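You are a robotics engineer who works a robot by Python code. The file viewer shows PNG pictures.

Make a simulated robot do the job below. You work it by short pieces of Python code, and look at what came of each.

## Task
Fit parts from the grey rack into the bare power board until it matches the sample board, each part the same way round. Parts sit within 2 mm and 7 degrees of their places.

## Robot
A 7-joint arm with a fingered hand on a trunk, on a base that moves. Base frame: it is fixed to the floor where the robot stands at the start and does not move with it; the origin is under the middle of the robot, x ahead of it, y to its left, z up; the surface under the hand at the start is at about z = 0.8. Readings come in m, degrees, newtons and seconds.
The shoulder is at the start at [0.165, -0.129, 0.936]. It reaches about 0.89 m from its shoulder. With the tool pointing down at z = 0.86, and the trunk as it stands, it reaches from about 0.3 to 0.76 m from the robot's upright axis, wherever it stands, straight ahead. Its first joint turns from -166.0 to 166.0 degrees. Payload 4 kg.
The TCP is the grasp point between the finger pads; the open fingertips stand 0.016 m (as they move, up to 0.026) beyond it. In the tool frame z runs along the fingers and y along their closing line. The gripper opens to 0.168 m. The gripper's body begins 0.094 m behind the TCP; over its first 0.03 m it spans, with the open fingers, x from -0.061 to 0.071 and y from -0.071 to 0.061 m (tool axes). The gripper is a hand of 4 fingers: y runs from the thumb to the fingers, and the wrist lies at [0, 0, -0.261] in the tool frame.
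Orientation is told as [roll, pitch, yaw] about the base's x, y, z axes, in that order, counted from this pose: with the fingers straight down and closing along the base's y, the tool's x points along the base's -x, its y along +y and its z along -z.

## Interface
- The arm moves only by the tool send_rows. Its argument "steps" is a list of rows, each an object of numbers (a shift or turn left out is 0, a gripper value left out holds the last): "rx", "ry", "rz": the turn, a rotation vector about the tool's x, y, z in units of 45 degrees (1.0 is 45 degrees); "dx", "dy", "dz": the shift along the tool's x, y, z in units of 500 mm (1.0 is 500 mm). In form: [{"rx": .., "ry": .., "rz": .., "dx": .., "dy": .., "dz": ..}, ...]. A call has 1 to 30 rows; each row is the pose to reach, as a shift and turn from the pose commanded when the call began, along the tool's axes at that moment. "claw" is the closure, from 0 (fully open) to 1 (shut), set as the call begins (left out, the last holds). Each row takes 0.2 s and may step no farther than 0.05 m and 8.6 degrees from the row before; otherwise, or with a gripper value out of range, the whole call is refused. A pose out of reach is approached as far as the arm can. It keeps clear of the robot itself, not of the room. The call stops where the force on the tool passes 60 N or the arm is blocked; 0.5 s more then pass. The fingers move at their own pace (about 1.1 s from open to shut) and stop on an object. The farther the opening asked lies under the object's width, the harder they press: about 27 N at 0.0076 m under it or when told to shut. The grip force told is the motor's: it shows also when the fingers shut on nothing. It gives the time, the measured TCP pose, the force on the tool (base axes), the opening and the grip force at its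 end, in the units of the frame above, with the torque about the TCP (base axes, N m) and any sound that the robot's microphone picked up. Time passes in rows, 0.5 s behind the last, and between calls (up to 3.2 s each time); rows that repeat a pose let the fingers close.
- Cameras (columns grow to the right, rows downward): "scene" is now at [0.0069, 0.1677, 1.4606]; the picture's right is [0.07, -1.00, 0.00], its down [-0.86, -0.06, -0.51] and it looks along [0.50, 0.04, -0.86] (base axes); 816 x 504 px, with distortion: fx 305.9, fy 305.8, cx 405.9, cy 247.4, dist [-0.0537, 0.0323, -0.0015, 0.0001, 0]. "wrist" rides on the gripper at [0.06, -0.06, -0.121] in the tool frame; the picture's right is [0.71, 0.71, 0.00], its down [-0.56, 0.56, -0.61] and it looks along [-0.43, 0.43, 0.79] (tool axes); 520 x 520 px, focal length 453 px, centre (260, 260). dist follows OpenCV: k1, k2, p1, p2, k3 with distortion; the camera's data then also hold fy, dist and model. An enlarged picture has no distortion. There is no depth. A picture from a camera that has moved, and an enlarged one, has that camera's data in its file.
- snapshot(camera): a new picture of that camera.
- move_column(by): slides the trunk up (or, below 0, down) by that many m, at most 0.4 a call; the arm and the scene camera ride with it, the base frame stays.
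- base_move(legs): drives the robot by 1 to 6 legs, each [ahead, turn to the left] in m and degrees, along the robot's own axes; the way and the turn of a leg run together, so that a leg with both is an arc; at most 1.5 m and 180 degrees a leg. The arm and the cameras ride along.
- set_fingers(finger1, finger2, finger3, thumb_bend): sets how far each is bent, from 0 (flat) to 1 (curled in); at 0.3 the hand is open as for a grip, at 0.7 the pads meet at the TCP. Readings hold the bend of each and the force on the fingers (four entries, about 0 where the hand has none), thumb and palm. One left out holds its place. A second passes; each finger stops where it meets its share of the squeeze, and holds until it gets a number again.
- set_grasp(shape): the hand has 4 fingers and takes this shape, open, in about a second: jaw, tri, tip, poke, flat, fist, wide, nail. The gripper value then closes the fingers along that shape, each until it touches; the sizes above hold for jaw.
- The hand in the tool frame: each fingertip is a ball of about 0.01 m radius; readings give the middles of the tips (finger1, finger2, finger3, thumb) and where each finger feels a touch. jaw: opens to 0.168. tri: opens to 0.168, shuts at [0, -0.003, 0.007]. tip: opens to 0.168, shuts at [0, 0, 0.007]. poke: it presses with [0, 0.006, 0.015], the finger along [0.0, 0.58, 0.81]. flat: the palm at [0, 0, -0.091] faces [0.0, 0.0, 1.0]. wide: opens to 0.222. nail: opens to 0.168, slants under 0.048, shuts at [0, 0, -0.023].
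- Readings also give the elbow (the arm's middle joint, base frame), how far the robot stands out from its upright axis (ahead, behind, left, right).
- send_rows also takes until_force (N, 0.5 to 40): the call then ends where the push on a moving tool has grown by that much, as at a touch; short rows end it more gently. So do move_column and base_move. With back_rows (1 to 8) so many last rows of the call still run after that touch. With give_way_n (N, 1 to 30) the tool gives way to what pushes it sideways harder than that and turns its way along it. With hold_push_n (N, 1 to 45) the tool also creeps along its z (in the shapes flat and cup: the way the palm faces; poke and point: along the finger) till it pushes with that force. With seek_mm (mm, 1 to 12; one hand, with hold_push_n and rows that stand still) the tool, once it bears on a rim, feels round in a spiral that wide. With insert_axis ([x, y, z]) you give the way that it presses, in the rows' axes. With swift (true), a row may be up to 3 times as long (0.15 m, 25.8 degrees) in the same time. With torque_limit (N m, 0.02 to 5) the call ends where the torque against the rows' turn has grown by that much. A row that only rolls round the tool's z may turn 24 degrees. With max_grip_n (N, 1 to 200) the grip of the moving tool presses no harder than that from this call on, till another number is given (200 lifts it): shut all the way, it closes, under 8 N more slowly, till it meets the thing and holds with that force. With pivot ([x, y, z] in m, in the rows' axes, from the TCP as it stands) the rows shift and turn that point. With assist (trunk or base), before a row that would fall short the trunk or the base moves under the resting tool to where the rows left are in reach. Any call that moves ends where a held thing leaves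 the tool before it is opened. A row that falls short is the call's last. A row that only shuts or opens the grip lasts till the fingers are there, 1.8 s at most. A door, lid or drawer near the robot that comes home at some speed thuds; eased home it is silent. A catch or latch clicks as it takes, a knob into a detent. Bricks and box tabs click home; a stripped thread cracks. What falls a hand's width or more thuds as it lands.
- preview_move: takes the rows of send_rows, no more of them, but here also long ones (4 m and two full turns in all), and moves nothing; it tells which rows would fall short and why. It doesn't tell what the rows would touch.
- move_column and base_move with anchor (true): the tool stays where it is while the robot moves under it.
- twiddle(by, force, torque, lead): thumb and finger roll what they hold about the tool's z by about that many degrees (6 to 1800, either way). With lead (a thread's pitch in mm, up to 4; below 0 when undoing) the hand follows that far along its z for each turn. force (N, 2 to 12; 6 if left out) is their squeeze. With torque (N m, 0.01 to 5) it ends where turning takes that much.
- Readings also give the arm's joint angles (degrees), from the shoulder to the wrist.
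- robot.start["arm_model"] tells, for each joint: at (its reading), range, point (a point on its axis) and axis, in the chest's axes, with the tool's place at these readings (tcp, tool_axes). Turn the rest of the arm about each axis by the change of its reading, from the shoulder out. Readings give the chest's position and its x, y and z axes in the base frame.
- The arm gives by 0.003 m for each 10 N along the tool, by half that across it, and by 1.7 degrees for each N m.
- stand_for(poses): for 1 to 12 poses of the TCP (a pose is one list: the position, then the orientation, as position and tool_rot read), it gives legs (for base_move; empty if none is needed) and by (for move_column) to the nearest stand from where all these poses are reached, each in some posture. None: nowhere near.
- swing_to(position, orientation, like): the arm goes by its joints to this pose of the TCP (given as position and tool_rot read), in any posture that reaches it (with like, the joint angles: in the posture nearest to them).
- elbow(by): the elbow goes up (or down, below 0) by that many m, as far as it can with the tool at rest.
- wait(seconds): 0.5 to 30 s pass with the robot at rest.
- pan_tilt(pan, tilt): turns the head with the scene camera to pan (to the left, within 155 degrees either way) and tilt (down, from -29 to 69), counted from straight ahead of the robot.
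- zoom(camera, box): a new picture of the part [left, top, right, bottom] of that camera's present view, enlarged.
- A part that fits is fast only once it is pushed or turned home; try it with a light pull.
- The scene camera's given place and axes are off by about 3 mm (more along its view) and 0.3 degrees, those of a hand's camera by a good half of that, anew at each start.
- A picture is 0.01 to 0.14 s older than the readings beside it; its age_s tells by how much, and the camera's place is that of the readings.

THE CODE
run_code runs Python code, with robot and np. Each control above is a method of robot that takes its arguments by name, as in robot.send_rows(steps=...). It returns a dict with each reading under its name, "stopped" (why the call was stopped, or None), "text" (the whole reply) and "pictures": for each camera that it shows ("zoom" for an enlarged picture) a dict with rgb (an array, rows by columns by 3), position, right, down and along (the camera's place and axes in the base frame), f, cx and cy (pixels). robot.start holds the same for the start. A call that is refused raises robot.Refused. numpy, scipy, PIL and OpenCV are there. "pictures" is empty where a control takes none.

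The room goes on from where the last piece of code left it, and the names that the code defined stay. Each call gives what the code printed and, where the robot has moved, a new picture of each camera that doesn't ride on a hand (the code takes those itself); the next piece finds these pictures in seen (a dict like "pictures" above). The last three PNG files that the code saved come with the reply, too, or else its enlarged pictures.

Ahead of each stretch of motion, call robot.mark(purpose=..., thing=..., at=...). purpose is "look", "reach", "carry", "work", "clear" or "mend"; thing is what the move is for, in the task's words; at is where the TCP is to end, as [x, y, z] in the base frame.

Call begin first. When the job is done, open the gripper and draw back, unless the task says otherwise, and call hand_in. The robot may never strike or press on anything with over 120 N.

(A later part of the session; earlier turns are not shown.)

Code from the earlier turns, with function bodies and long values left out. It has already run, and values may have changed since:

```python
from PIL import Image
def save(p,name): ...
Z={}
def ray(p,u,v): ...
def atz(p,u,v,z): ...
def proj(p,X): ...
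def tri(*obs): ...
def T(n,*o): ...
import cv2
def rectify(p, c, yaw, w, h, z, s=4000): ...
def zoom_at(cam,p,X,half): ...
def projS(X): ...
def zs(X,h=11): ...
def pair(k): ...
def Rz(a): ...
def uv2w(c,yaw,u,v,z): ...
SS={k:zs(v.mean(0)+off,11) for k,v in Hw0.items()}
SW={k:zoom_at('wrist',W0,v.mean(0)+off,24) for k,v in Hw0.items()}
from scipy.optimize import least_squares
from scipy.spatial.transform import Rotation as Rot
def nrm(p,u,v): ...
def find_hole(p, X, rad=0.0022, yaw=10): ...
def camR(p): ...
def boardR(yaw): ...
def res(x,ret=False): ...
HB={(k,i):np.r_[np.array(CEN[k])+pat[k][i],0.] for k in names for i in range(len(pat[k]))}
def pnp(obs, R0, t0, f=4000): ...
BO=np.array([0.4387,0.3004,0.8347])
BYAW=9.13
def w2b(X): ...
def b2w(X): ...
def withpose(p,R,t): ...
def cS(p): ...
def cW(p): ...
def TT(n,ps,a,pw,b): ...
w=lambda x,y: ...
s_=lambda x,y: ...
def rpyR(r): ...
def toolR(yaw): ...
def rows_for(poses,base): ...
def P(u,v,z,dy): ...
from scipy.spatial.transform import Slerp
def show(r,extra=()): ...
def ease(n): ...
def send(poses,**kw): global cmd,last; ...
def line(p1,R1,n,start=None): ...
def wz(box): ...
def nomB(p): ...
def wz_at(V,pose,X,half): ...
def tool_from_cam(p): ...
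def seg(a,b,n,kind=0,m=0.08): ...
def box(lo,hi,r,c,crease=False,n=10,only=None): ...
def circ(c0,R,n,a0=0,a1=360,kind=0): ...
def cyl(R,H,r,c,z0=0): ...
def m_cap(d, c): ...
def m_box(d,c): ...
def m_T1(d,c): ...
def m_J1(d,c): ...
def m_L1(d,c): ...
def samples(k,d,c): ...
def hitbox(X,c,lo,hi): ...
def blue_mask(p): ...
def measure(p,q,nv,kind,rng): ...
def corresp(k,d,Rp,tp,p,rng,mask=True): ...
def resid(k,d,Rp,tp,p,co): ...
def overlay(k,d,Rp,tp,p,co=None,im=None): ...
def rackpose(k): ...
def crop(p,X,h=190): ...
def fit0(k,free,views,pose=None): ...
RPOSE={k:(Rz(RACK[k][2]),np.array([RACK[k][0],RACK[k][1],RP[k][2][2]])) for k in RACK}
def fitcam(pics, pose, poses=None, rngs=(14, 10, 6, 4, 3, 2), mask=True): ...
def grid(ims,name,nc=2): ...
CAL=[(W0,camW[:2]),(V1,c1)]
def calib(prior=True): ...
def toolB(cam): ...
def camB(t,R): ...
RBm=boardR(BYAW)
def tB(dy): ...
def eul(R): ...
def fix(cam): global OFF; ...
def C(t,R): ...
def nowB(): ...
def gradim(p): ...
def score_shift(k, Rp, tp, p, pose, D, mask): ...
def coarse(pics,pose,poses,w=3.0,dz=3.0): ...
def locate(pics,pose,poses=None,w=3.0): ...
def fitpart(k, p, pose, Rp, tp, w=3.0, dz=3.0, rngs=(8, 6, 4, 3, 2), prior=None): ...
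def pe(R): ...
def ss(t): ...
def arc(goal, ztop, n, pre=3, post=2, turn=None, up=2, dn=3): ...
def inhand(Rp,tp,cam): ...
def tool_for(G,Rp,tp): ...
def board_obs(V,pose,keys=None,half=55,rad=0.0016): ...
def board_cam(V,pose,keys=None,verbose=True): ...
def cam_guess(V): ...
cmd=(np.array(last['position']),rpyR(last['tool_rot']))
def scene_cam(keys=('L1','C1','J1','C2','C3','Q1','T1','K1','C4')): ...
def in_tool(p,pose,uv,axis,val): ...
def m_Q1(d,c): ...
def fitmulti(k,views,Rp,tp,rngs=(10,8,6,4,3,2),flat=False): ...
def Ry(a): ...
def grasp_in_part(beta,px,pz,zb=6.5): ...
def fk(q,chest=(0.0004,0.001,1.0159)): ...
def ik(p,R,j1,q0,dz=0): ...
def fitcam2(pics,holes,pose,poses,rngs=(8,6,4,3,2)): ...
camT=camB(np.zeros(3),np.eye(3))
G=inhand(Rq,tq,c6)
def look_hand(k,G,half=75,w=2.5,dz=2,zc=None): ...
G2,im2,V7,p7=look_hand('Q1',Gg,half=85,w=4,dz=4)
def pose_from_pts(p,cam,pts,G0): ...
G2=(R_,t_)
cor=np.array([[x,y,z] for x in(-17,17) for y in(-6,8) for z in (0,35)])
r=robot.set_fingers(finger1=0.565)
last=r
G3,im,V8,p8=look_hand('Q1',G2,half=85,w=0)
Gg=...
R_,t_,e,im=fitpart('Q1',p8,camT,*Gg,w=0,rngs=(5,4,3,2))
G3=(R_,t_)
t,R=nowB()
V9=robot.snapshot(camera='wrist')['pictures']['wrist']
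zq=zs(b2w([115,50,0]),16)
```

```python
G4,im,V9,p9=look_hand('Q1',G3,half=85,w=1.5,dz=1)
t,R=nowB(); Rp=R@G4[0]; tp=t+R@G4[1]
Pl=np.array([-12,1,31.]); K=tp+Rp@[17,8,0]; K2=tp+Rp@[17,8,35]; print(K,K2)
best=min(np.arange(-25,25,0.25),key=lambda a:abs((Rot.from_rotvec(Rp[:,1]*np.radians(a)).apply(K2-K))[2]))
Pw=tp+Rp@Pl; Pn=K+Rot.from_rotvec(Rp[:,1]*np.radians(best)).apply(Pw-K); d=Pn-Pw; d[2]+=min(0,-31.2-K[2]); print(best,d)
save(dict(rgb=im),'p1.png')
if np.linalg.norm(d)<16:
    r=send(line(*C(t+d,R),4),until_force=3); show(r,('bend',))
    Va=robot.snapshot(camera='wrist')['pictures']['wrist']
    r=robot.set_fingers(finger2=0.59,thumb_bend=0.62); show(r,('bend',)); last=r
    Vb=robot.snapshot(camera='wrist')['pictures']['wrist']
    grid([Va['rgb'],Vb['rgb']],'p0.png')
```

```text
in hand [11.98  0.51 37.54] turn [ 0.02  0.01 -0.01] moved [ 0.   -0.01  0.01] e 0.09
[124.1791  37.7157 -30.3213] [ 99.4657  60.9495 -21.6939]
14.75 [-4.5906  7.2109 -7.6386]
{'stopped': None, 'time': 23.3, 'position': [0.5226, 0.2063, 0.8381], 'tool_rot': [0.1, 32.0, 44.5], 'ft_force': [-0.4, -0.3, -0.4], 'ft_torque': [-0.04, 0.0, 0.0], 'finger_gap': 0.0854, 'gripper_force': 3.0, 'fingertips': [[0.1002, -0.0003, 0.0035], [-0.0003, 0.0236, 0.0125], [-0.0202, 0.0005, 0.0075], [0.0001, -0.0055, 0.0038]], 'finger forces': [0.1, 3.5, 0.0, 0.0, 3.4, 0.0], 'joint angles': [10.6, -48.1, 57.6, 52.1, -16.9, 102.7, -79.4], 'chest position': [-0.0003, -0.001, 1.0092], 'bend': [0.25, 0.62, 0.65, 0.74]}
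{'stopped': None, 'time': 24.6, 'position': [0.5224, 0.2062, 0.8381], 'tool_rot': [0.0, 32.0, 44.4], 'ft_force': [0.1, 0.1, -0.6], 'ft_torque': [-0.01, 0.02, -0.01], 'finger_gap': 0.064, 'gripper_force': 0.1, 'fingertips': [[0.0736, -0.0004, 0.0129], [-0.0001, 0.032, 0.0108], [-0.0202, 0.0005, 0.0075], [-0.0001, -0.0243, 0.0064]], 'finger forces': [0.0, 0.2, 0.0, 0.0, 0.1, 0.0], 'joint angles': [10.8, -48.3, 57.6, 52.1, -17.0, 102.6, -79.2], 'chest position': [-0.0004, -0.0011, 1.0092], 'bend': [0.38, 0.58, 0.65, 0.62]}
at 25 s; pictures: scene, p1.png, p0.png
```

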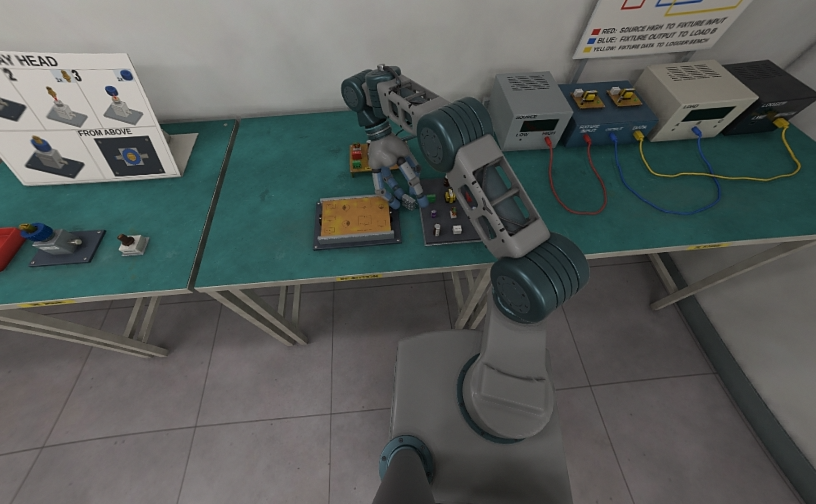

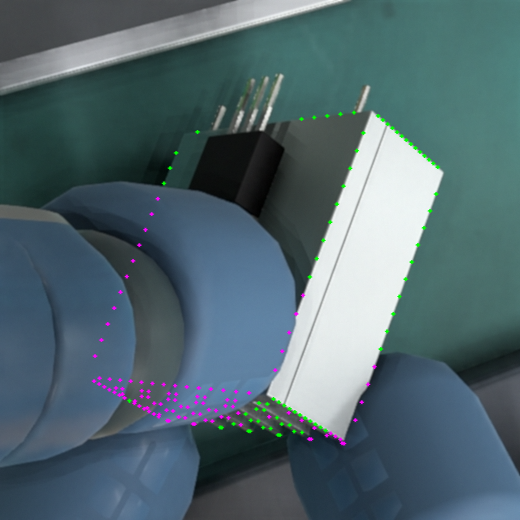

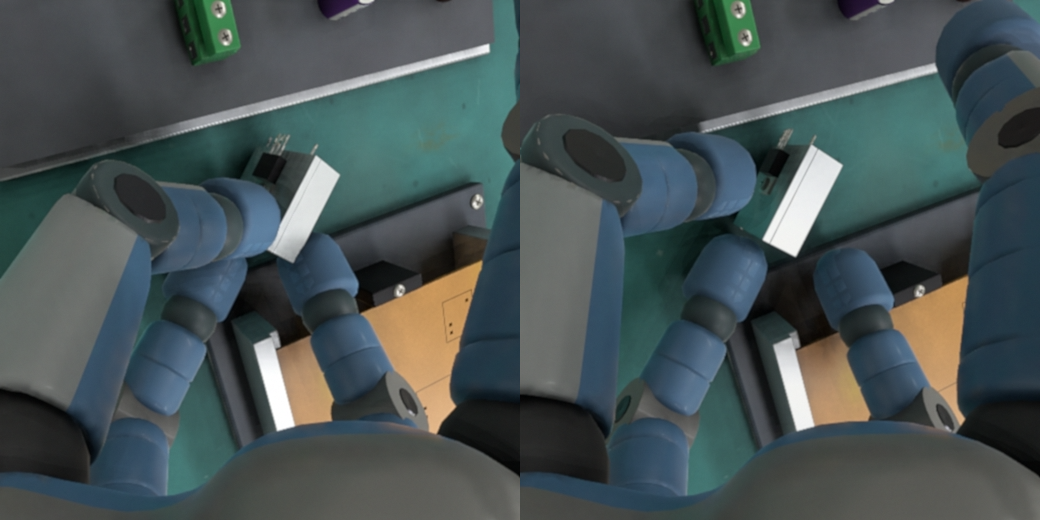

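```python
Vb=robot.snapshot(camera='wrist')['pictures']['wrist']
pn=cam_guess(Vb)
pq=wz_at(Vb,pn,[120,58,-12],80); pj=wz_at(Vb,pn,[176,62,-10],45)
d=coarse({'J1':pj},pn,RPOSE,3,1); pn2=(pn[0],pn[1]-d); print(d)
ho=board_obs(Vb,pn2,['K1','T1'],rad=0.002); print(len(ho))
save(pq,'p0.png'); save(Vb,'w.png')
cs=scene_cam(('L1','C1','J1','C2','C3','Q1','T1','K1'))
zq=zs(b2w([120,58,-14]),14); save(zq,'p1.png')
print(TT('sample corner nr',SS['K1'],(547,894-504),SW['K1'],(1050-816,497-504)))
print(atz(cS(SS['K1']),547,894-504,-6),atz(cS(SS['J1']),305,384,-6))
```

```text
[-1.3398  0.6296  0.2845]
0
scene holes 27 [  65.4817 -450.1109  624.4605] 0.07627394512607896
sample corner nr [131.59 171.32  -2.99] 0.56
[131.5926 171.3182  -2.9881]
[131.9179 173.4839  -6.    ] [-37.7563 172.6564  -6.    ]
at 25 s; pictures: p0.png, w.png, p1.png
```

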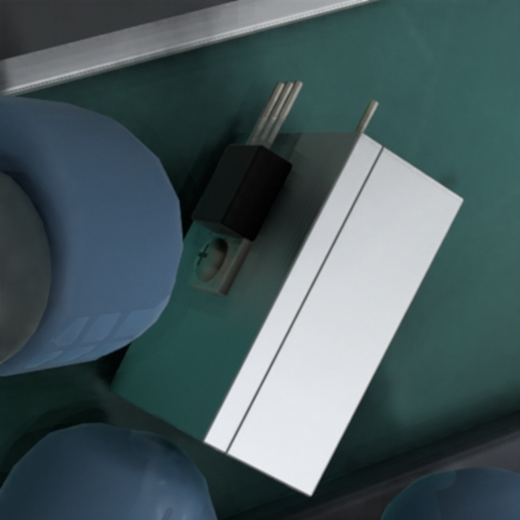

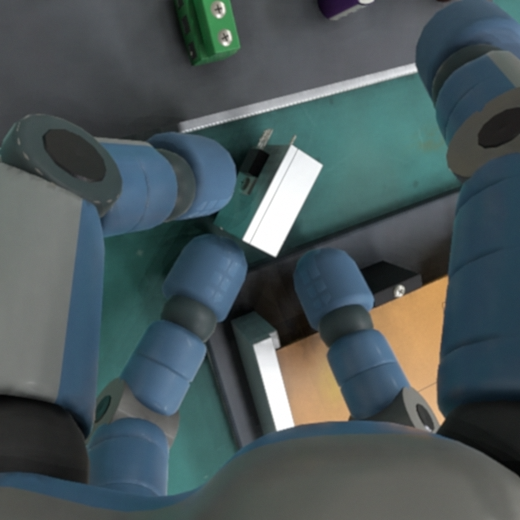

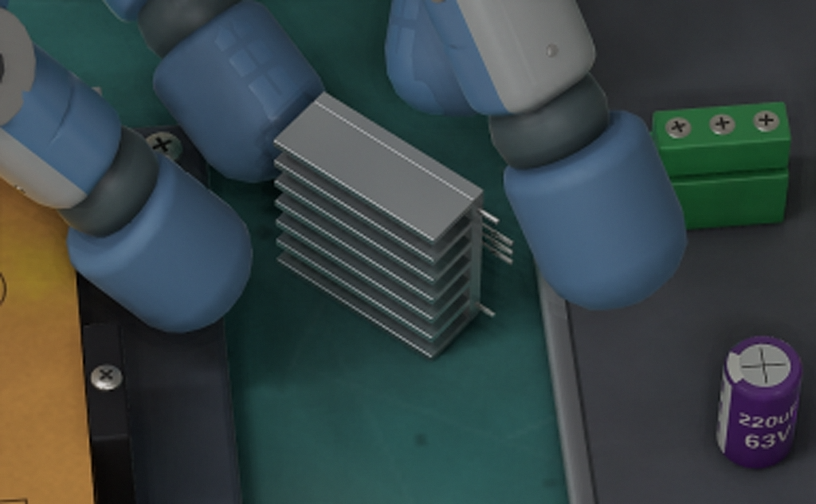

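```python
q=withpose(zq,*cs)
a=atz(q,324,93,2.3);b=atz(q,483,190,2.3)
zl=(a-b)/np.linalg.norm(a-b); xl=np.array([0,0,-1.]); yl=np.cross(zl,xl); print(np.linalg.norm(a-b))
Rq,tq,e,ims=fitmulti('Q1',[(zq,cs)],np.c_[xl,yl,zl],b+6*yl+17*xl,rngs=(6,4,3,2),flat=True); print(tq,Rq,e)
dv=(cs[1]-tq);tq=tq+dv*(-14.7-tq[2])/dv[2]; print(tq)
save(dict(rgb=ims[0]),'p0.png')
Pq=tq+Rq@[-2,1,27.5]; print(Pq,Pq+124*Rq[:,2],Pq-124*Rq[:,2],Pq+24*Rq[:,1],Pq-24*Rq[:,1])
```

```text
34.493604676860265
[130.5576  54.7772 -27.2645] [[ 0.     -0.6973 -0.7168]
 [ 0.     -0.7168  0.6973]
 [-1.      0.      0.    ]] 0.25946449482475936
[129.303   45.0435 -14.7   ]
[108.8934  63.5015 -12.7   ] [ 20.0086 149.9624 -12.7   ] [197.7782 -22.9595 -12.7   ] [ 92.159  46.298 -12.7  ] [125.6278  80.705  -12.7   ]
at 25 s; pictures: p0.png
```

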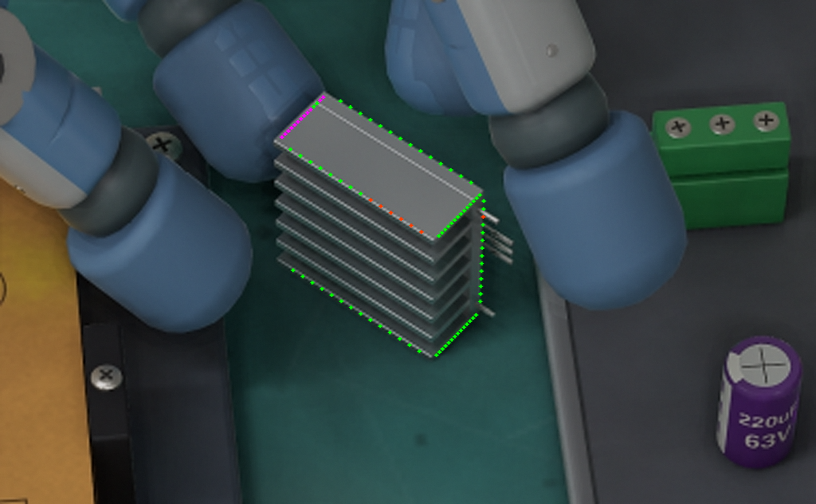

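```python
t,R=nowB()
gt,gR=grasp_in_part(90,-1,27.5,7); pick=(Rq@gt+tq,Rq@gR); print(pick[0],eul(pick[1]))
robot.mark(purpose='mend',thing='heat sink Q1',at=list(map(float,b2w(pick[0]))))
def bez(ps,n):
    from math import comb
    ps=np.array(ps);m=len(ps)-1
    return [sum(comb(m,j)*s**j*(1-s)**(m-j)*ps[j] for j in range(m+1)) for s in ease(n)]
top=pick[0]+[0,0,55]
pts=bez([t,t-R[:,2]*40,top+[0,0,5],top],9)
sl=Slerp([0,1],Rot.from_matrix([R,pick[1]]))
r=send([C(p_,sl(float(ss((i-1)/7))).as_matrix()) for i,p_ in enumerate(pts)]); show(r)
r=send(line(*C(pick[0]+[0,0,36],pick[1]),5),claw=0.83,max_grip_n=5); show(r,('shape','bend'))
V=robot.snapshot(camera='wrist')['pictures']['wrist']; save(V,'w.png')
```

```text
[108.8934  63.5015  -6.7   ] [ 0.     0.    45.792]
{'stopped': None, 'time': 27.0, 'position': [0.5161, 0.2042, 0.878], 'tool_rot': [0.3, 0.3, 54.8], 'ft_force': [0.1, 0.7, -0.1], 'ft_torque': [0.01, -0.03, 0.03], 'finger_gap': 0.0425, 'gripper_force': 0.0, 'fingertips': [[0.0506, 0.0003, 0.0109], [-0.0002, 0.0325, 0.0069], [-0.0202, 0.0005, 0.0075], [0.0006, -0.027, 0.0059]], 'finger forces': [0.0, 0.0, 0.0, 0.0, 0.0, 0.0], 'joint angles': [61.0, -98.1, 60.6, 30.0, -43.1, 89.7, -64.8], 'chest position': [-0.0004, -0.0011, 1.0092]}
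{'stopped': None, 'time': 28.5, 'position': [0.517, 0.2048, 0.8619], 'tool_rot': [0.5, 0.3, 54.8], 'ft_force': [0.6, -0.2, -0.2], 'ft_torque': [-0.03, 0.02, 0.01], 'finger_gap': 0.0288, 'gripper_force': 0.0, 'fingertips': [[0.1237, 0.0009, -0.0125], [0.0003, 0.0241, 0.0067], [-0.1243, 0.0002, -0.0126], [-0.0006, -0.0227, 0.0074]], 'finger forces': [0.0, 0.0, 0.0, 0.0, 0.1, 0.0], 'joint angles': [63.0, -99.8, 64.8, 25.8, -43.9, 89.6, -64.2], 'chest position': [-0.0005, -0.0011, 1.0092], 'shape': 'tip', 'bend': [0.05, 0.63, 0.05, 0.63]}
at 29 s; pictures: scene, w.png
```

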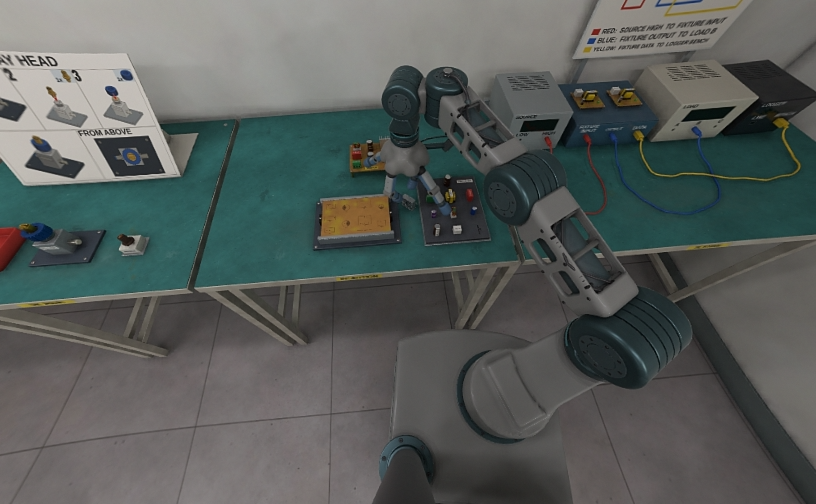

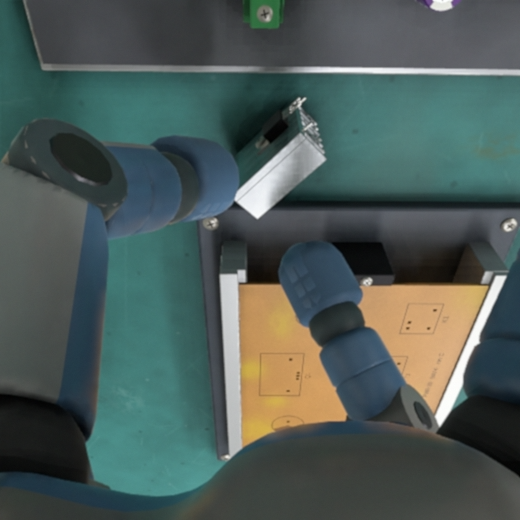

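```python
pn=cam_guess(V)
c=board_cam(V,pn,['K1','Q1','T1','C2']); print(c[1],pn[1])
pq=wz_at(V,c,tq+Rq[:,2]*17,65)
Rq,tq,e,ims=fitmulti('Q1',[(pq,c),(zq,cs)],Rq,tq,flat=True); print(tq,Rq[:,2],e)
CAL.append((V,c)); HE=calib(); camT=camB(np.zeros(3),np.eye(3)); fix(c)
Image.fromarray(np.hstack([ims[0][:504],ims[1]])).save('p0.png')
```

```text
numpy/_core/fromnumeric.py:3860: RuntimeWarning: Mean of empty slice.
  return _methods._mean(a, axis=axis, dtype=dtype,
numpy/_core/_methods.py:144: RuntimeWarning: invalid value encountered in scalar divide
  ret = ret.dtype.type(ret / rcount)
Traceback (most recent call last):
  File "code41", line 3, in <module>
    c=board_cam(V,pn,['K1','Q1','T1','C2']); print(c[1],pn[1])
  File "code22", line 15, in board_cam
    c=pnp(o,*pose)
  File "code10", line 10, in pnp
    s=least_squares(r,np.zeros(6),x_scale=[1e-3]*3+[1]*3,loss='soft_l1',f_scale=0.5)
  File "code10", line 8, in r
    R=Rot.from_rotvec(x[:3]).as_matrix()@R0; q=(X-(t0+x[3:]))@R
                                                ~^^~~~~~~~~~
ValueError: operands could not be broadcast together with shapes (0,) (3,)
at 29 s; pictures: 215_zoom.png, 216_zoom.png, 217_zoom.png
```

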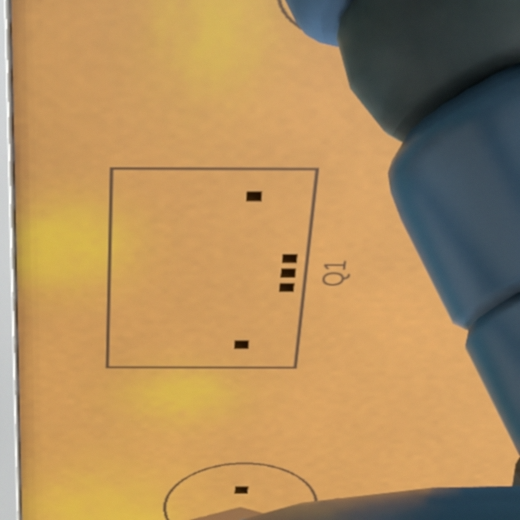

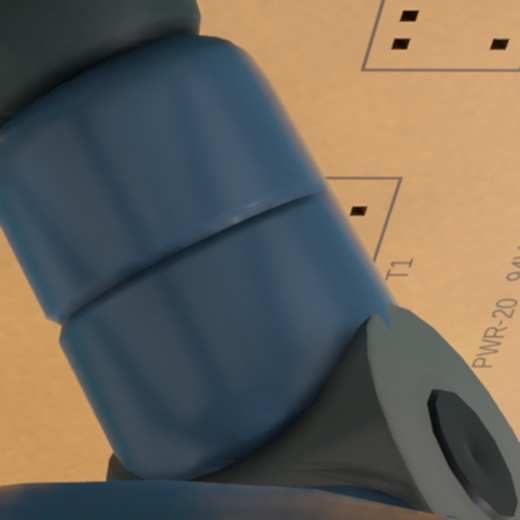

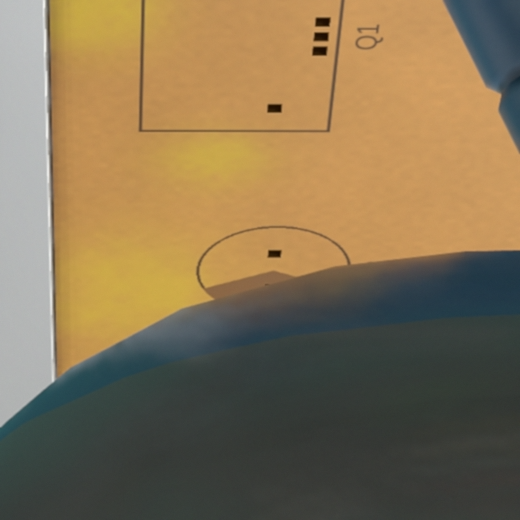

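```python
def board_shift(V,pose,w=6):
    s=5000;acc=None
    for box_ in ([0,0,260,260],[260,0,520,260],[0,200,260,460],[260,200,520,460]):
        p=wz(box_);q=withpose(p,RBm@pose[0],b2w(pose[1]))
        im=rectify(q,b2w([-21,15,0]),BYAW,0.19,0.13,BO[2],s)[...,0].astype(np.float32)
        bg=cv2.medianBlur(im.astype(np.uint8),25).astype(np.float32)
        dk=np.clip((bg-im)/np.maximum(bg,1)-0.35,0,1)*(bg>90); dk=cv2.blur(cv2.erode(dk,np.ones((3,3))),(7,7))
        acc=dk if acc is None else np.maximum(acc,dk)
    a=np.arange(-w,w+.01,0.2);D=np.stack(np.meshgrid(a,a),-1).reshape(-1,2);H_=np.array(list(HB.values()))[:,:2]
    Q=H_[None]+D[:,None];x=((Q[...,0]+21)*5+acc.shape[1]/2).astype(np.float32);y=(acc.shape[0]/2-(Q[...,1]-15)*5).astype(np.float32)
    sc=cv2.remap(acc,x,y,cv2.INTER_LINEAR).sum(1); return np.r_[D[sc.argmax()],0],sc.max()
def board_cam(V,pose,keys=None,verbose=True):
    d,sc=board_shift(V,pose); pose=(pose[0],pose[1]-d)
    o=board_obs(V,pose,keys,rad=0.0015)
    e_=np.array([x[3]-x[0] for x in o]); md=np.median(e_,0); o=[x for x,e in zip(o,e_) if np.linalg.norm(e-md)<1.2]
    c=pnp2(o,pose)
    o=board_obs(V,c[:2],keys,rad=0.0007); c=pnp2(o,pose)
    if verbose: print('shift',d,'holes',len(o),sorted(set(x[2][0] for x in o)),'rms',round(c[2],2))
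    board_cam.obs=o
    return c[:2]
def pnp2(obs,pose,f=2500):
    X=np.array([o[0] for o in obs]);n=np.array([o[1] for o in obs]);R0_,t0=pose
    def r(x):
        R=Rot.from_rotvec(x[:3]).as_matrix()@R0_; q=(X-(t0+x[3:]))@R
        return np.r_[((q[:,:2]/q[:,2:]-n)*f).ravel(),np.degrees(x[:3])/0.3*0.2,x[5]/2*0.2]
    s=least_squares(r,np.zeros(6),x_scale=[1e-3]*3+[1]*3,loss='soft_l1',f_scale=0.5)
    return Rot.from_rotvec(s.x[:3]).as_matrix()@R0_,t0+s.x[3:],np.sqrt(np.mean(s.fun[:-4]**2))
c=board_cam(V,pn,['K1','Q1','T1','C2']); print(c[1],pn[1])
pq=wz_at(V,c,tq+Rq[:,2]*17,65)
Rq,tq,e,ims=fitmulti('Q1',[(pq,c),(zq,cs)],Rq,tq,flat=True); print(tq,Rq[:,2],e)
fix(c); print(w2b(last['position']),w2b(tool_from_cam(V)[0]))
Image.fromarray(np.hstack([ims[0][:504],ims[1]])).save('p0.png')
```

```text
shift [-2.  -1.8  0. ] holes 11 ['C2', 'K1', 'Q1', 'T1'] rms 0.07
[193.445   64.6261 149.4714] [192.3587  63.0803 149.8933]
[129.1724  44.7303 -14.7236] [-0.7223  0.6915  0.    ] 0.33317748473131326
tool [108.15  63.45  28.89] [ 0.42  0.15 45.65] off [-0.8  -2.22  3.92] [ 0.15  0.07 -0.33]
[106.8131  62.1387  27.2   ] [106.3155  60.7706  27.9276]
at 29 s; pictures: p0.png
```

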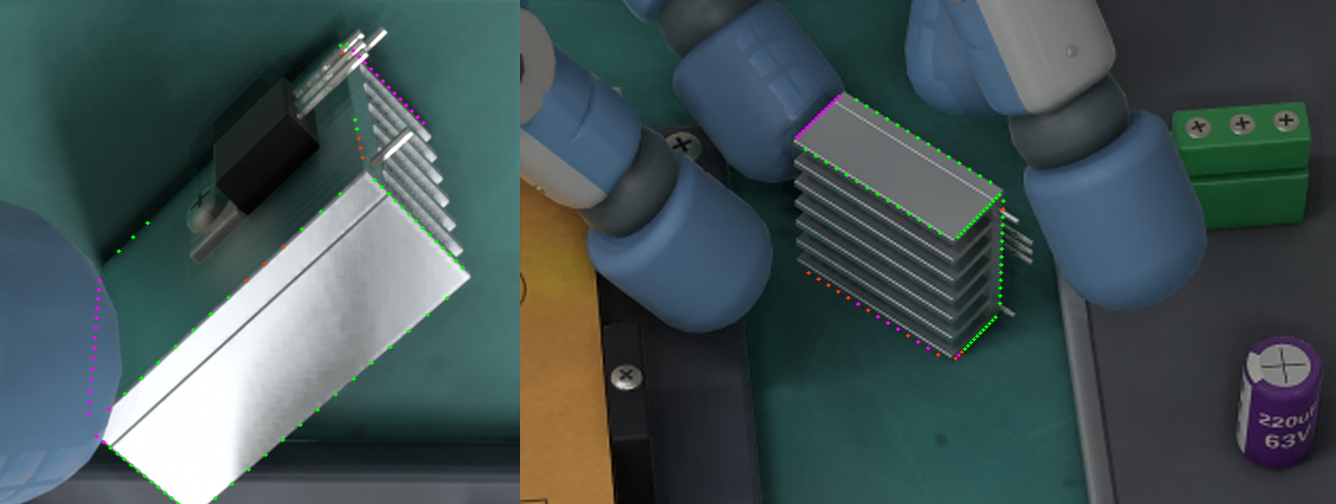

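```python
gt,gR=grasp_in_part(90,-1.5,27,7); pick=(Rq@gt+tq,Rq@gR); print(pick[0],eul(pick[1]))
r=send(line(*C(*pick),6),claw=0.86,until_force=3); show(r)
G=(pick[1].T@Rq,pick[1].T@(tq-pick[0]))
def touch(r): print([l for l in r['text'].split('\n') if l.startswith(('touch','heard'))])
G0,im0,V0,p0=look_hand('Q1',G,half=90,w=2,dz=1)
if r['stopped'] is None:
    r=send([cmd],claw=1.0,max_grip_n=5); show(r,('bend',)); touch(r)
    G1,im1,V1_,p1=look_hand('Q1',G0,half=90,w=2,dz=1)
    grid([im0,im1,V0['rgb'],V1_['rgb']],'p0.png')
```

```text
[108.9778  62.6797  -6.2236] [ 0.      0.     46.2476]
{'stopped': None, 'time': 30.4, 'position': [0.5169, 0.203, 0.8245], 'tool_rot': [0.1, 0.0, 55.5], 'ft_force': [-0.5, 0.2, -0.2], 'ft_torque': [0.0, 0.01, 0.01], 'finger_gap': 0.0243, 'gripper_force': 0.0, 'fingertips': [[0.1237, 0.0009, -0.0125], [0.0002, 0.0206, 0.0058], [-0.1243, 0.0002, -0.0126], [0.0, -0.0203, 0.0074]], 'finger forces': [0.0, 0.0, 0.1, 0.0, 0.0, 0.0], 'joint angles': [66.7, -103.2, 73.5, 16.5, -45.8, 90.0, -63.1], 'chest position': [-0.0005, -0.0011, 1.0092]}
in hand [26.06 -1.14  8.24] turn [ 0.1  -0.37  0.36] moved [-0.94 -0.14 -0.26] e 0.15
{'stopped': None, 'time': 31.8, 'position': [0.517, 0.2028, 0.8245], 'tool_rot': [0.1, 0.0, 55.5], 'ft_force': [0.8, 0.6, -0.4], 'ft_torque': [0.02, 0.01, 0.01], 'finger_gap': 0.0111, 'gripper_force': 5.2, 'fingertips': [[0.1144, -0.0001, -0.0051], [0.0, 0.0157, 0.0078], [-0.1139, 0.0004, -0.005], [0.0, -0.0133, 0.0062]], 'finger forces': [0.0, 4.8, 0.0, 0.2, 5.1, 0.0], 'joint angles': [66.7, -103.2, 73.5, 16.5, -45.8, 90.0, -63.1], 'chest position': [-0.0005, -0.0011, 1.0092], 'bend': [0.13, 0.67, 0.14, 0.68]}
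['touch: [-, [0.0001, 0.0084, 0.006], -, [-0.0007, -0.0053, 0.0069]]']
in hand [27.21 -0.28  7.96] turn [ 0.79 -0.89  1.98] moved [ 1.15  0.86 -0.27] e 0.17
at 32 s; pictures: scene, p0.png
```

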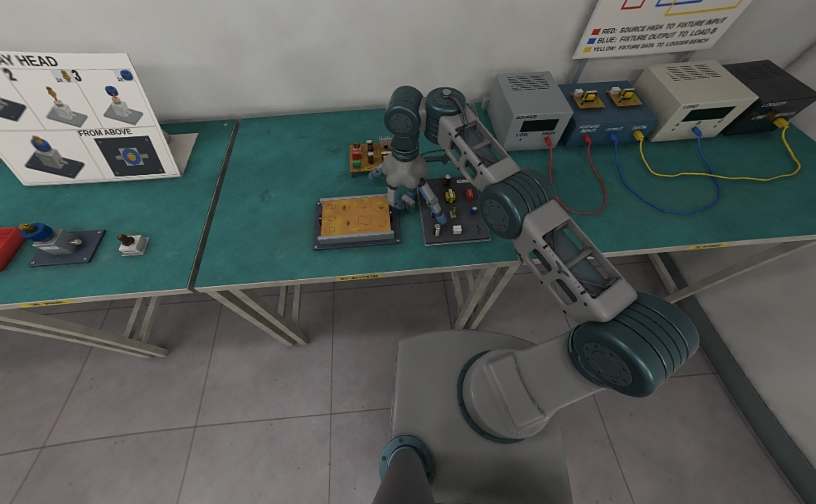

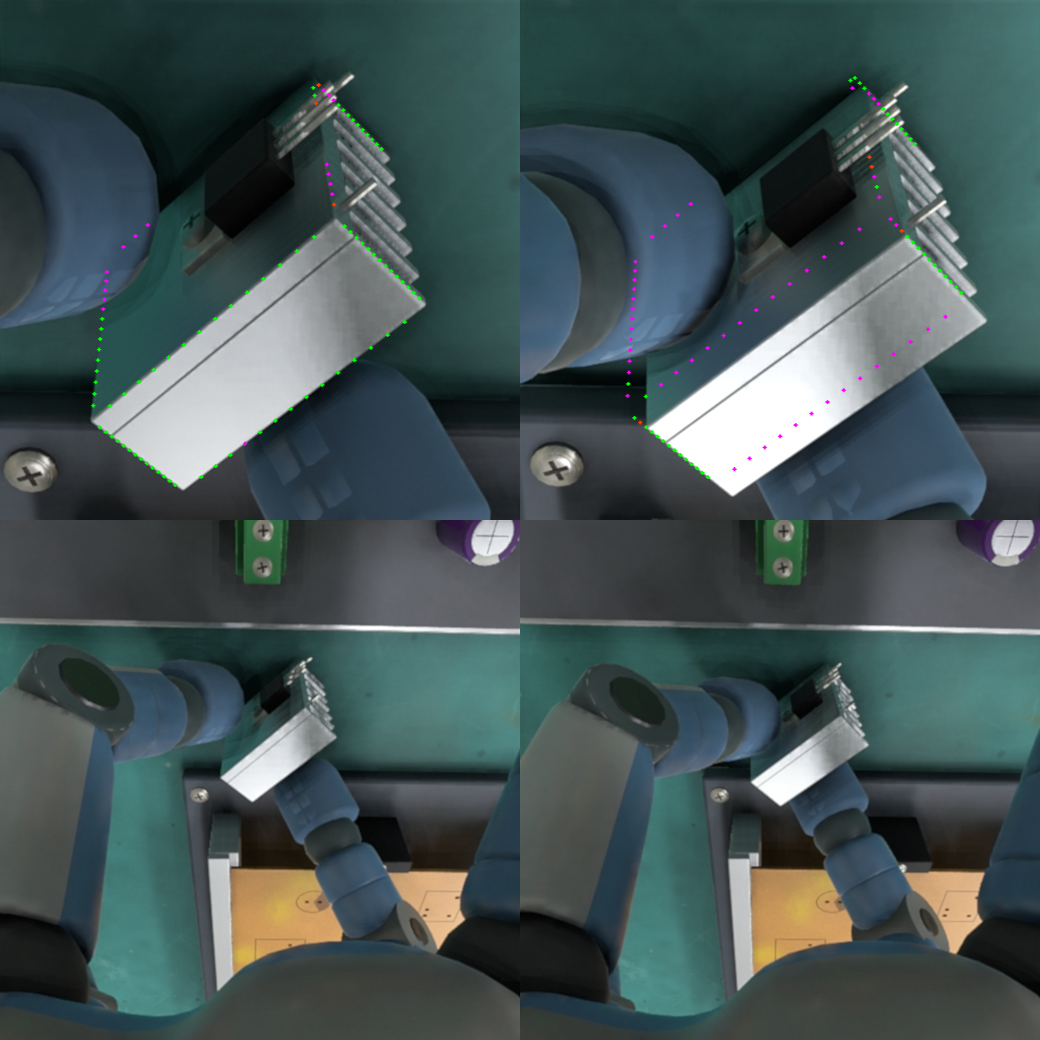

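```python
G1=pose_from_pts(p1,camT,[((-17,-6,0),(907-520,235)),((-17,8,0),(986-520,320)),((-17,-6,35),(648-520,427)),((-17,8,35),(732-520,496)),((17,-6,0),(872-520,90))],G0)
R_,t_,e,im=fitpart('Q1',p1,camT,*G1,w=0,rngs=(5,4,3,2)); G1=(R_,t_); print(t_,e,np.degrees(Rot.from_matrix(G1[0]@G0[0].T).as_rotvec()))
def tips_in(G,r): return [(G[0].T@(np.array(r['fingertips'][i])*1000-G[1])).round(1) for i in (1,3)]
print(tips_in(G1,last))
tA,RA=nowB(); hd=-Rq[:,2]
def arcpt(a):
    a0=np.arctan2(18.5,27);rr=np.hypot(18.5,27);a=np.radians(a)
    return tA+hd*(27-rr*np.cos(a0+a))+np.array([0,0,rr*np.sin(a0+a)-18.5])
r=send([C(arcpt(a),RA) for a in 22*ease(5)]); show(r,('bend',)); touch(r)
V=robot.snapshot(camera='wrist')['pictures']['wrist']; p2=wz_at(V,camT,G1[1]+G1[0][:,2]*16,90)
grid([im,p2['rgb']],'p0.png')
zq2=zs(b2w([120,58,-10]),16); save(zq2,'p1.png')
```

```text
rms 1.4972241618667743
[27.143   2.6686  7.8793] 0.15045550007104797 [ 2.7723 -0.7538  2.9952]
[array([-0.2, 14.6, 26.3]), array([ -0.4, -14.4,  28.1])]
{'stopped': None, 'time': 33.2, 'position': [0.5122, 0.1966, 0.8348], 'tool_rot': [0.1, -0.1, 55.5], 'ft_force': [0.0, -1.0, -0.4], 'ft_torque': [0.03, -0.02, 0.0], 'finger_gap': 0.0105, 'gripper_force': 5.0, 'fingertips': [[0.1019, 0.0002, 0.0031], [0.0, 0.0157, 0.0078], [-0.1026, 0.0, 0.0026], [0.0003, -0.0135, 0.0076]], 'finger forces': [0.0, 5.1, 0.1, 0.0, 5.2, 0.0], 'joint angles': [68.9, -104.7, 71.6, 18.4, -46.9, 90.0, -62.6], 'chest position': [-0.0005, -0.0012, 1.0092], 'bend': [0.24, 0.67, 0.23, 0.68]}
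['touch: [-, [0.0001, 0.0076, 0.0059], -, [0.0004, -0.0064, 0.0076]]']
at 33 s; pictures: scene, p0.png, p1.png
```

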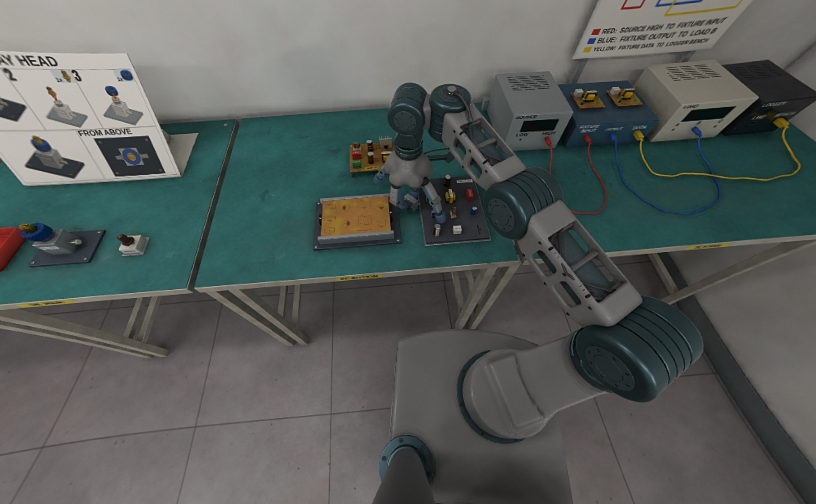

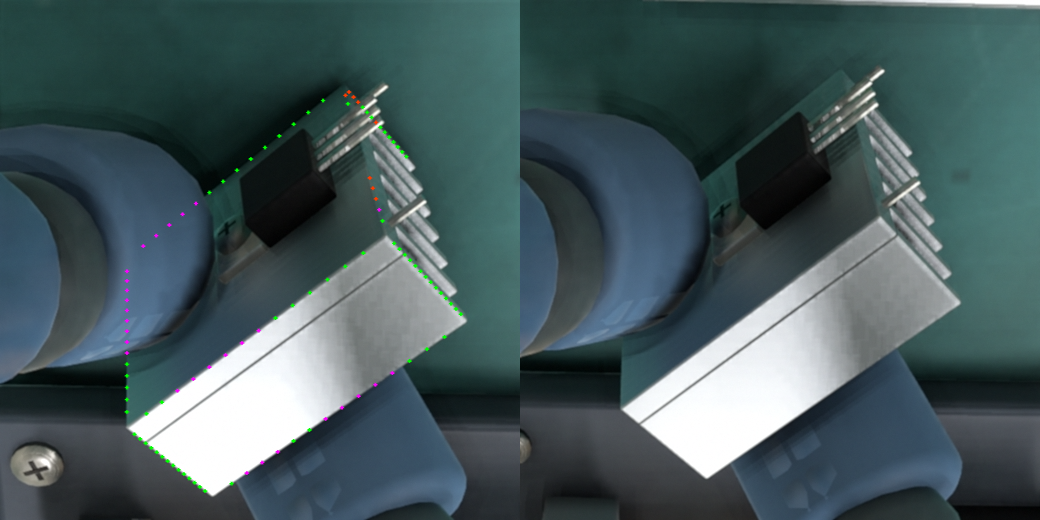

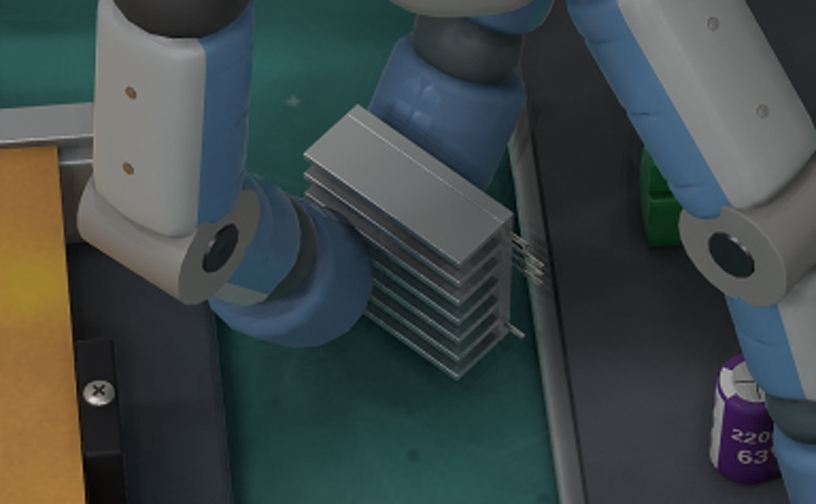

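```python
R_,t_,e,im=fitpart('Q1',p2,camT,*G1,w=1.5,dz=1); G2=(R_,t_); print(t_,e,np.degrees(Rot.from_matrix(G2[0]@G1[0].T).as_rotvec()),tips_in(G2,last))
Rl=np.c_[[0,0,-1.],[-1,0,0],[0,1,0]]
t,R=tool_for(G2,Rl,np.array([25,-25,20.0])); print(t,eul(R))
poses=arc(C(t,R),b2w([0,0,38])[2],9,pre=3,post=1,up=1,dn=2)
pv=robot.preview_move(steps=rows_for(poses,cmd)); print(pv['text'])
if 'every row' in pv['text']:
    robot.mark(purpose='mend',thing='heat sink Q1',at=list(map(float,b2w(t))))
    r=send(poses); show(r,('bend',)); touch(r)
    G3,im,V,p3=look_hand('Q1',G2,half=90,w=2,dz=1); print(tips_in(G3,r))
    grid([im,V['rgb']],'p0.png')
```

```text
[27.1169  2.4883  8.1883] 0.1285993203180899 [-0.8995 -0.0906 -0.0274] [array([-0.3, 14.8, 26.3]), array([  0.5, -14.4,  27.7])]
[26.1773  2.3881 27.5544] [2.0156 1.1404 3.3478]
every row is in reach
fingertips at the last pose, as now bent (base frame): [[0.345, 0.253, 0.858], [0.441, 0.291, 0.853], [0.545, 0.298, 0.855], [0.447, 0.262, 0.852]]
{'stopped': None, 'time': 36.3, 'position': [0.4438, 0.2756, 0.8601], 'tool_rot': [1.6, 0.9, 13.1], 'ft_force': [0.7, -0.6, -0.7], 'ft_torque': [0.01, -0.01, 0.02], 'finger_gap': 0.0105, 'gripper_force': 4.7, 'fingertips': [[0.102, -0.0005, 0.0023], [0.0, 0.0157, 0.0078], [-0.1026, 0.0, 0.0026], [0.0003, -0.0135, 0.0076]], 'finger forces': [0.0, 5.0, 0.0, 0.0, 5.2, 0.1], 'joint angles': [64.0, -114.3, 56.8, 39.1, -17.2, 83.6, -35.5], 'chest position': [0.0008, -0.0004, 1.0008], 'bend': [0.24, 0.67, 0.23, 0.68]}
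['touch: [-, [0.0005, 0.0075, 0.0058], -, [-0.0007, -0.0061, 0.0073]]']
in hand [27.08  2.44  8.22] turn [-0.24 -0.18 -0.09] moved [-0.04 -0.05  0.03] e 0.13
[array([-0.2, 14.8, 26.3]), array([  0.5, -14.4,  27.6])]
at 36 s; pictures: scene, p0.png
```

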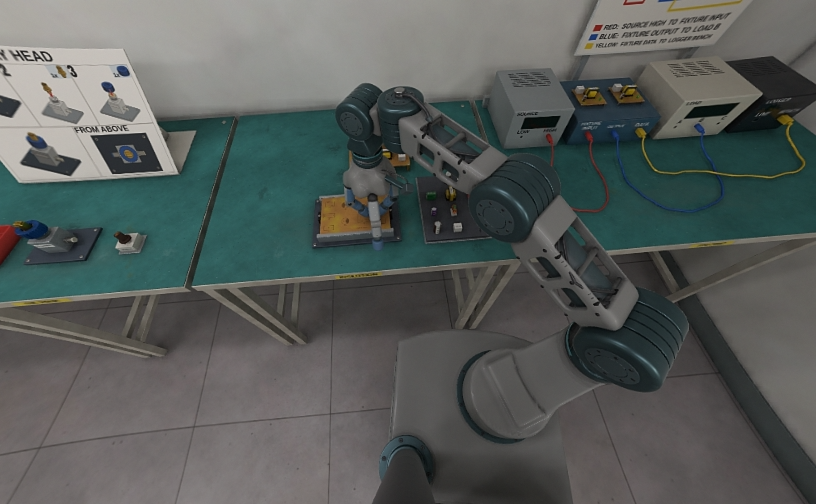

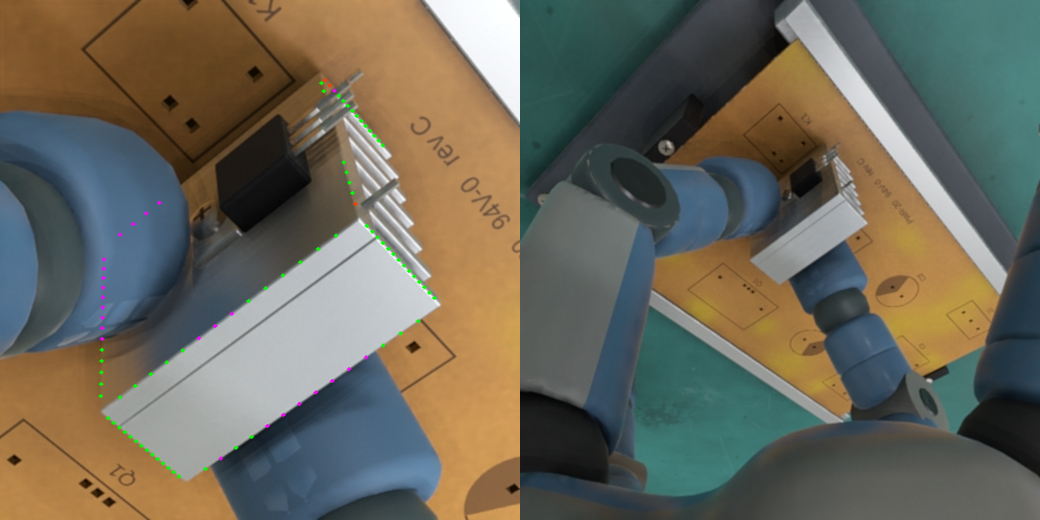

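```python
r=send([cmd]*3,claw=0.962,max_grip_n=5); show(r,('bend',)); touch(r)
G4,im,V,p4=look_hand('Q1',G3,half=90,w=2,dz=1); print(tips_in(G4,r))
grid([im,V['rgb']],'p0.png')
c=board_cam(V,camB(*nowB())); fix(c)
cs=scene_cam(('L1','C1','J1','C2','C3','K1'))
zr=zs(b2w([30,-45,-5]),16); save(zr,'p1.png')
print(TT('near rail top outer',Z['board'],(636,335),Z['wboard'],(228,107)),TT('near rail top inner',Z['board'],(635,326),Z['wboard'],(220,118)),TT('near rail foot',Z['board'],(639,376),Z['wboard'],(229,68)),TT('plate nr',Z['board'],(686,405),Z['wboard'],(214,21)))
```

```text
{'stopped': None, 'time': 37.0, 'position': [0.4438, 0.2758, 0.8599], 'tool_rot': [1.6, 0.9, 12.6], 'ft_force': [-0.8, -1.1, 0.0], 'ft_torque': [0.02, 0.01, 0.0], 'finger_gap': 0.0105, 'gripper_force': 4.9, 'fingertips': [[0.102, -0.0005, 0.0023], [0.0, 0.0157, 0.0078], [-0.1026, 0.0, 0.0026], [0.0003, -0.0135, 0.0076]], 'finger forces': [0.1, 5.0, 0.0, 0.0, 5.3, 0.0], 'joint angles': [64.0, -114.4, 56.8, 39.1, -17.0, 83.6, -35.2], 'chest position': [0.001, -0.0003, 1.0008], 'bend': [0.24, 0.67, 0.23, 0.68]}
['touch: [-, [-0.001, 0.0081, 0.006], -, [0.0008, -0.0056, 0.0065]]']
in hand [27.08  2.46  8.22] turn [-0.09 -0.   -0.03] moved [ 0.    0.02 -0.  ] e 0.15
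[array([-0.2, 14.7, 26.3]), array([  0.5, -14.4,  27.6])]
shift [-1.2  0.6  0. ] holes 16 ['C1', 'C2', 'C3', 'J1', 'K1', 'L1', 'Q1', 'T1'] rms 0.14
tool [26.76  2.   27.09] [1.71 0.89 3.36] off [-1.09 -2.86  3.45] [-0.09 -0.24 -0.31]
scene holes 14 [  64.3739 -450.264   614.7322] 0.09686278488755964
near rail top outer [ 69.6  -41.09  -0.73] 0.39
near rail top inner [ 69.23 -36.1   -0.33] 1.29
near rail foot [ 69.68 -47.19 -22.4 ] 0.05
plate nr [ 87.46 -58.36 -29.07] 0.09
[ 69.5961 -41.0942  -0.7348] [ 69.2346 -36.1029  -0.3263] [ 69.6752 -47.1862 -22.4038] [ 87.4626 -58.3557 -29.0678]
at 37 s; pictures: scene, p0.png, p1.png
```

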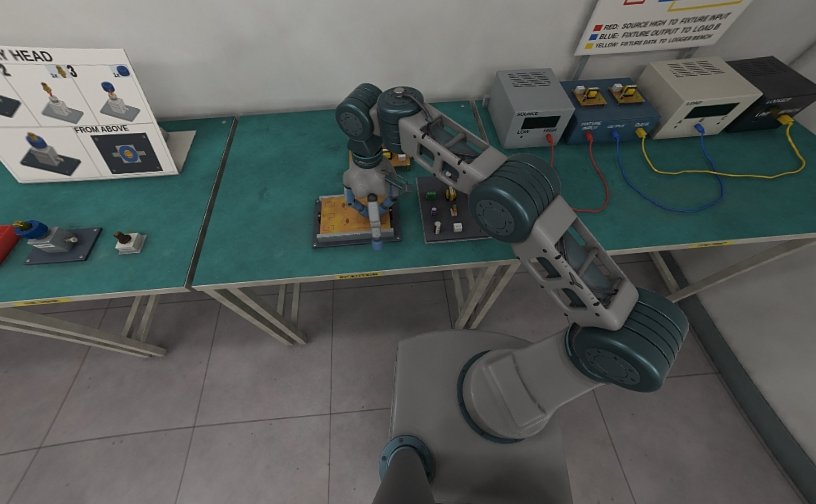

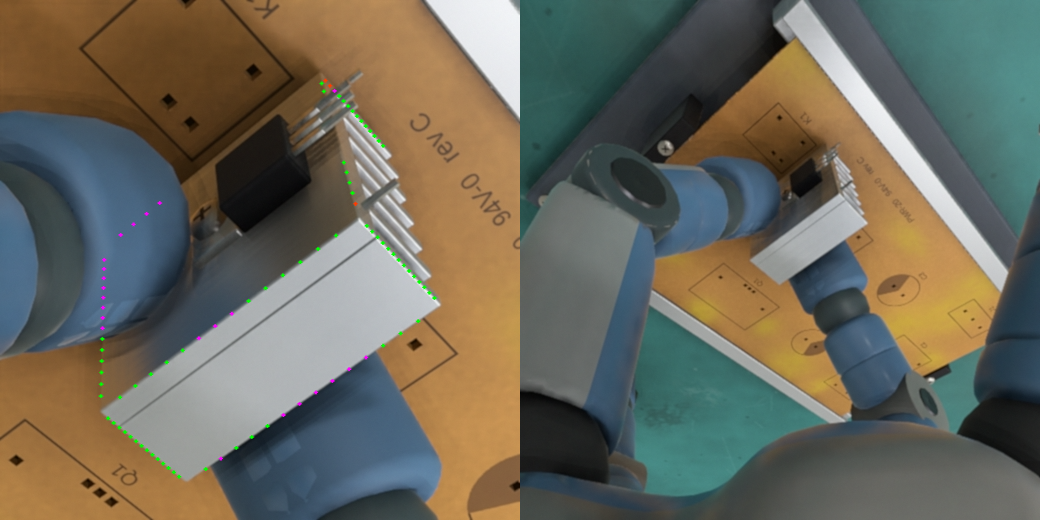

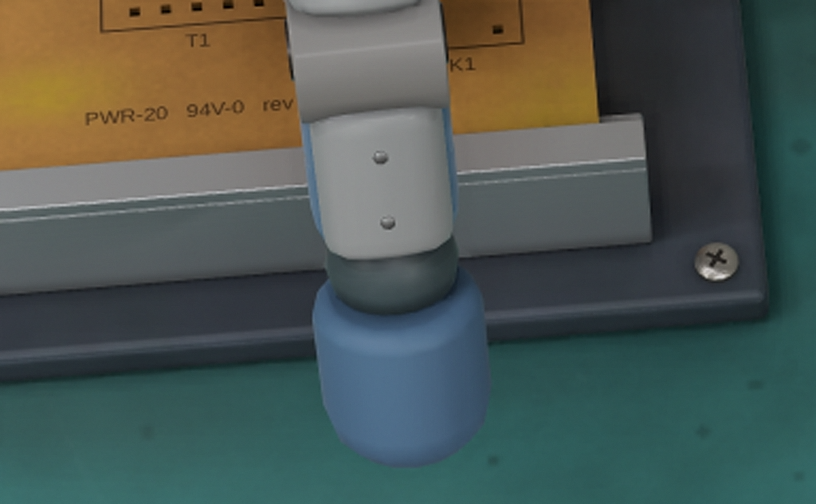

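```python
q=withpose(zr,*cs); qw=withpose(V,*c)
def atv(p,uv,ax,val):
    o,d=ray(p,*uv); return (o+d*(val-o[ax])/d[ax]).round(1)
print('foot',atz(q,651,241,-23.7),atz(q,0,294,-23.7),'plate top edge',atz(q,0,364,-23.7),'plate foot',atz(q,0,381,-31.7))
vf=atz(q,651,241,-23.7)[1]
print('top',atv(q,(646,158),1,vf),atv(q,(0,209),1,vf),atv(q,(646,169),1,vf))
pr=wz([225,0,345,120]); save(pr,'p0.png')
print(atz(q,643,114,2),atz(q,0,171,2))
```

```text
foot [ 69.8178 -46.1837 -23.7   ] [-35.4539 -46.3409 -23.7   ] plate top edge [-35.4866 -59.5297 -23.7   ] plate foot [-36.7459 -57.8412 -31.7   ]
top [ 69.9 -46.2   0.8] [-31.6 -46.2   0.9] [ 69.8 -46.2  -2.4]
[ 70.0624 -38.6309   2.    ] [-31.3787 -39.8055   2.    ]
at 37 s; pictures: p0.png
```

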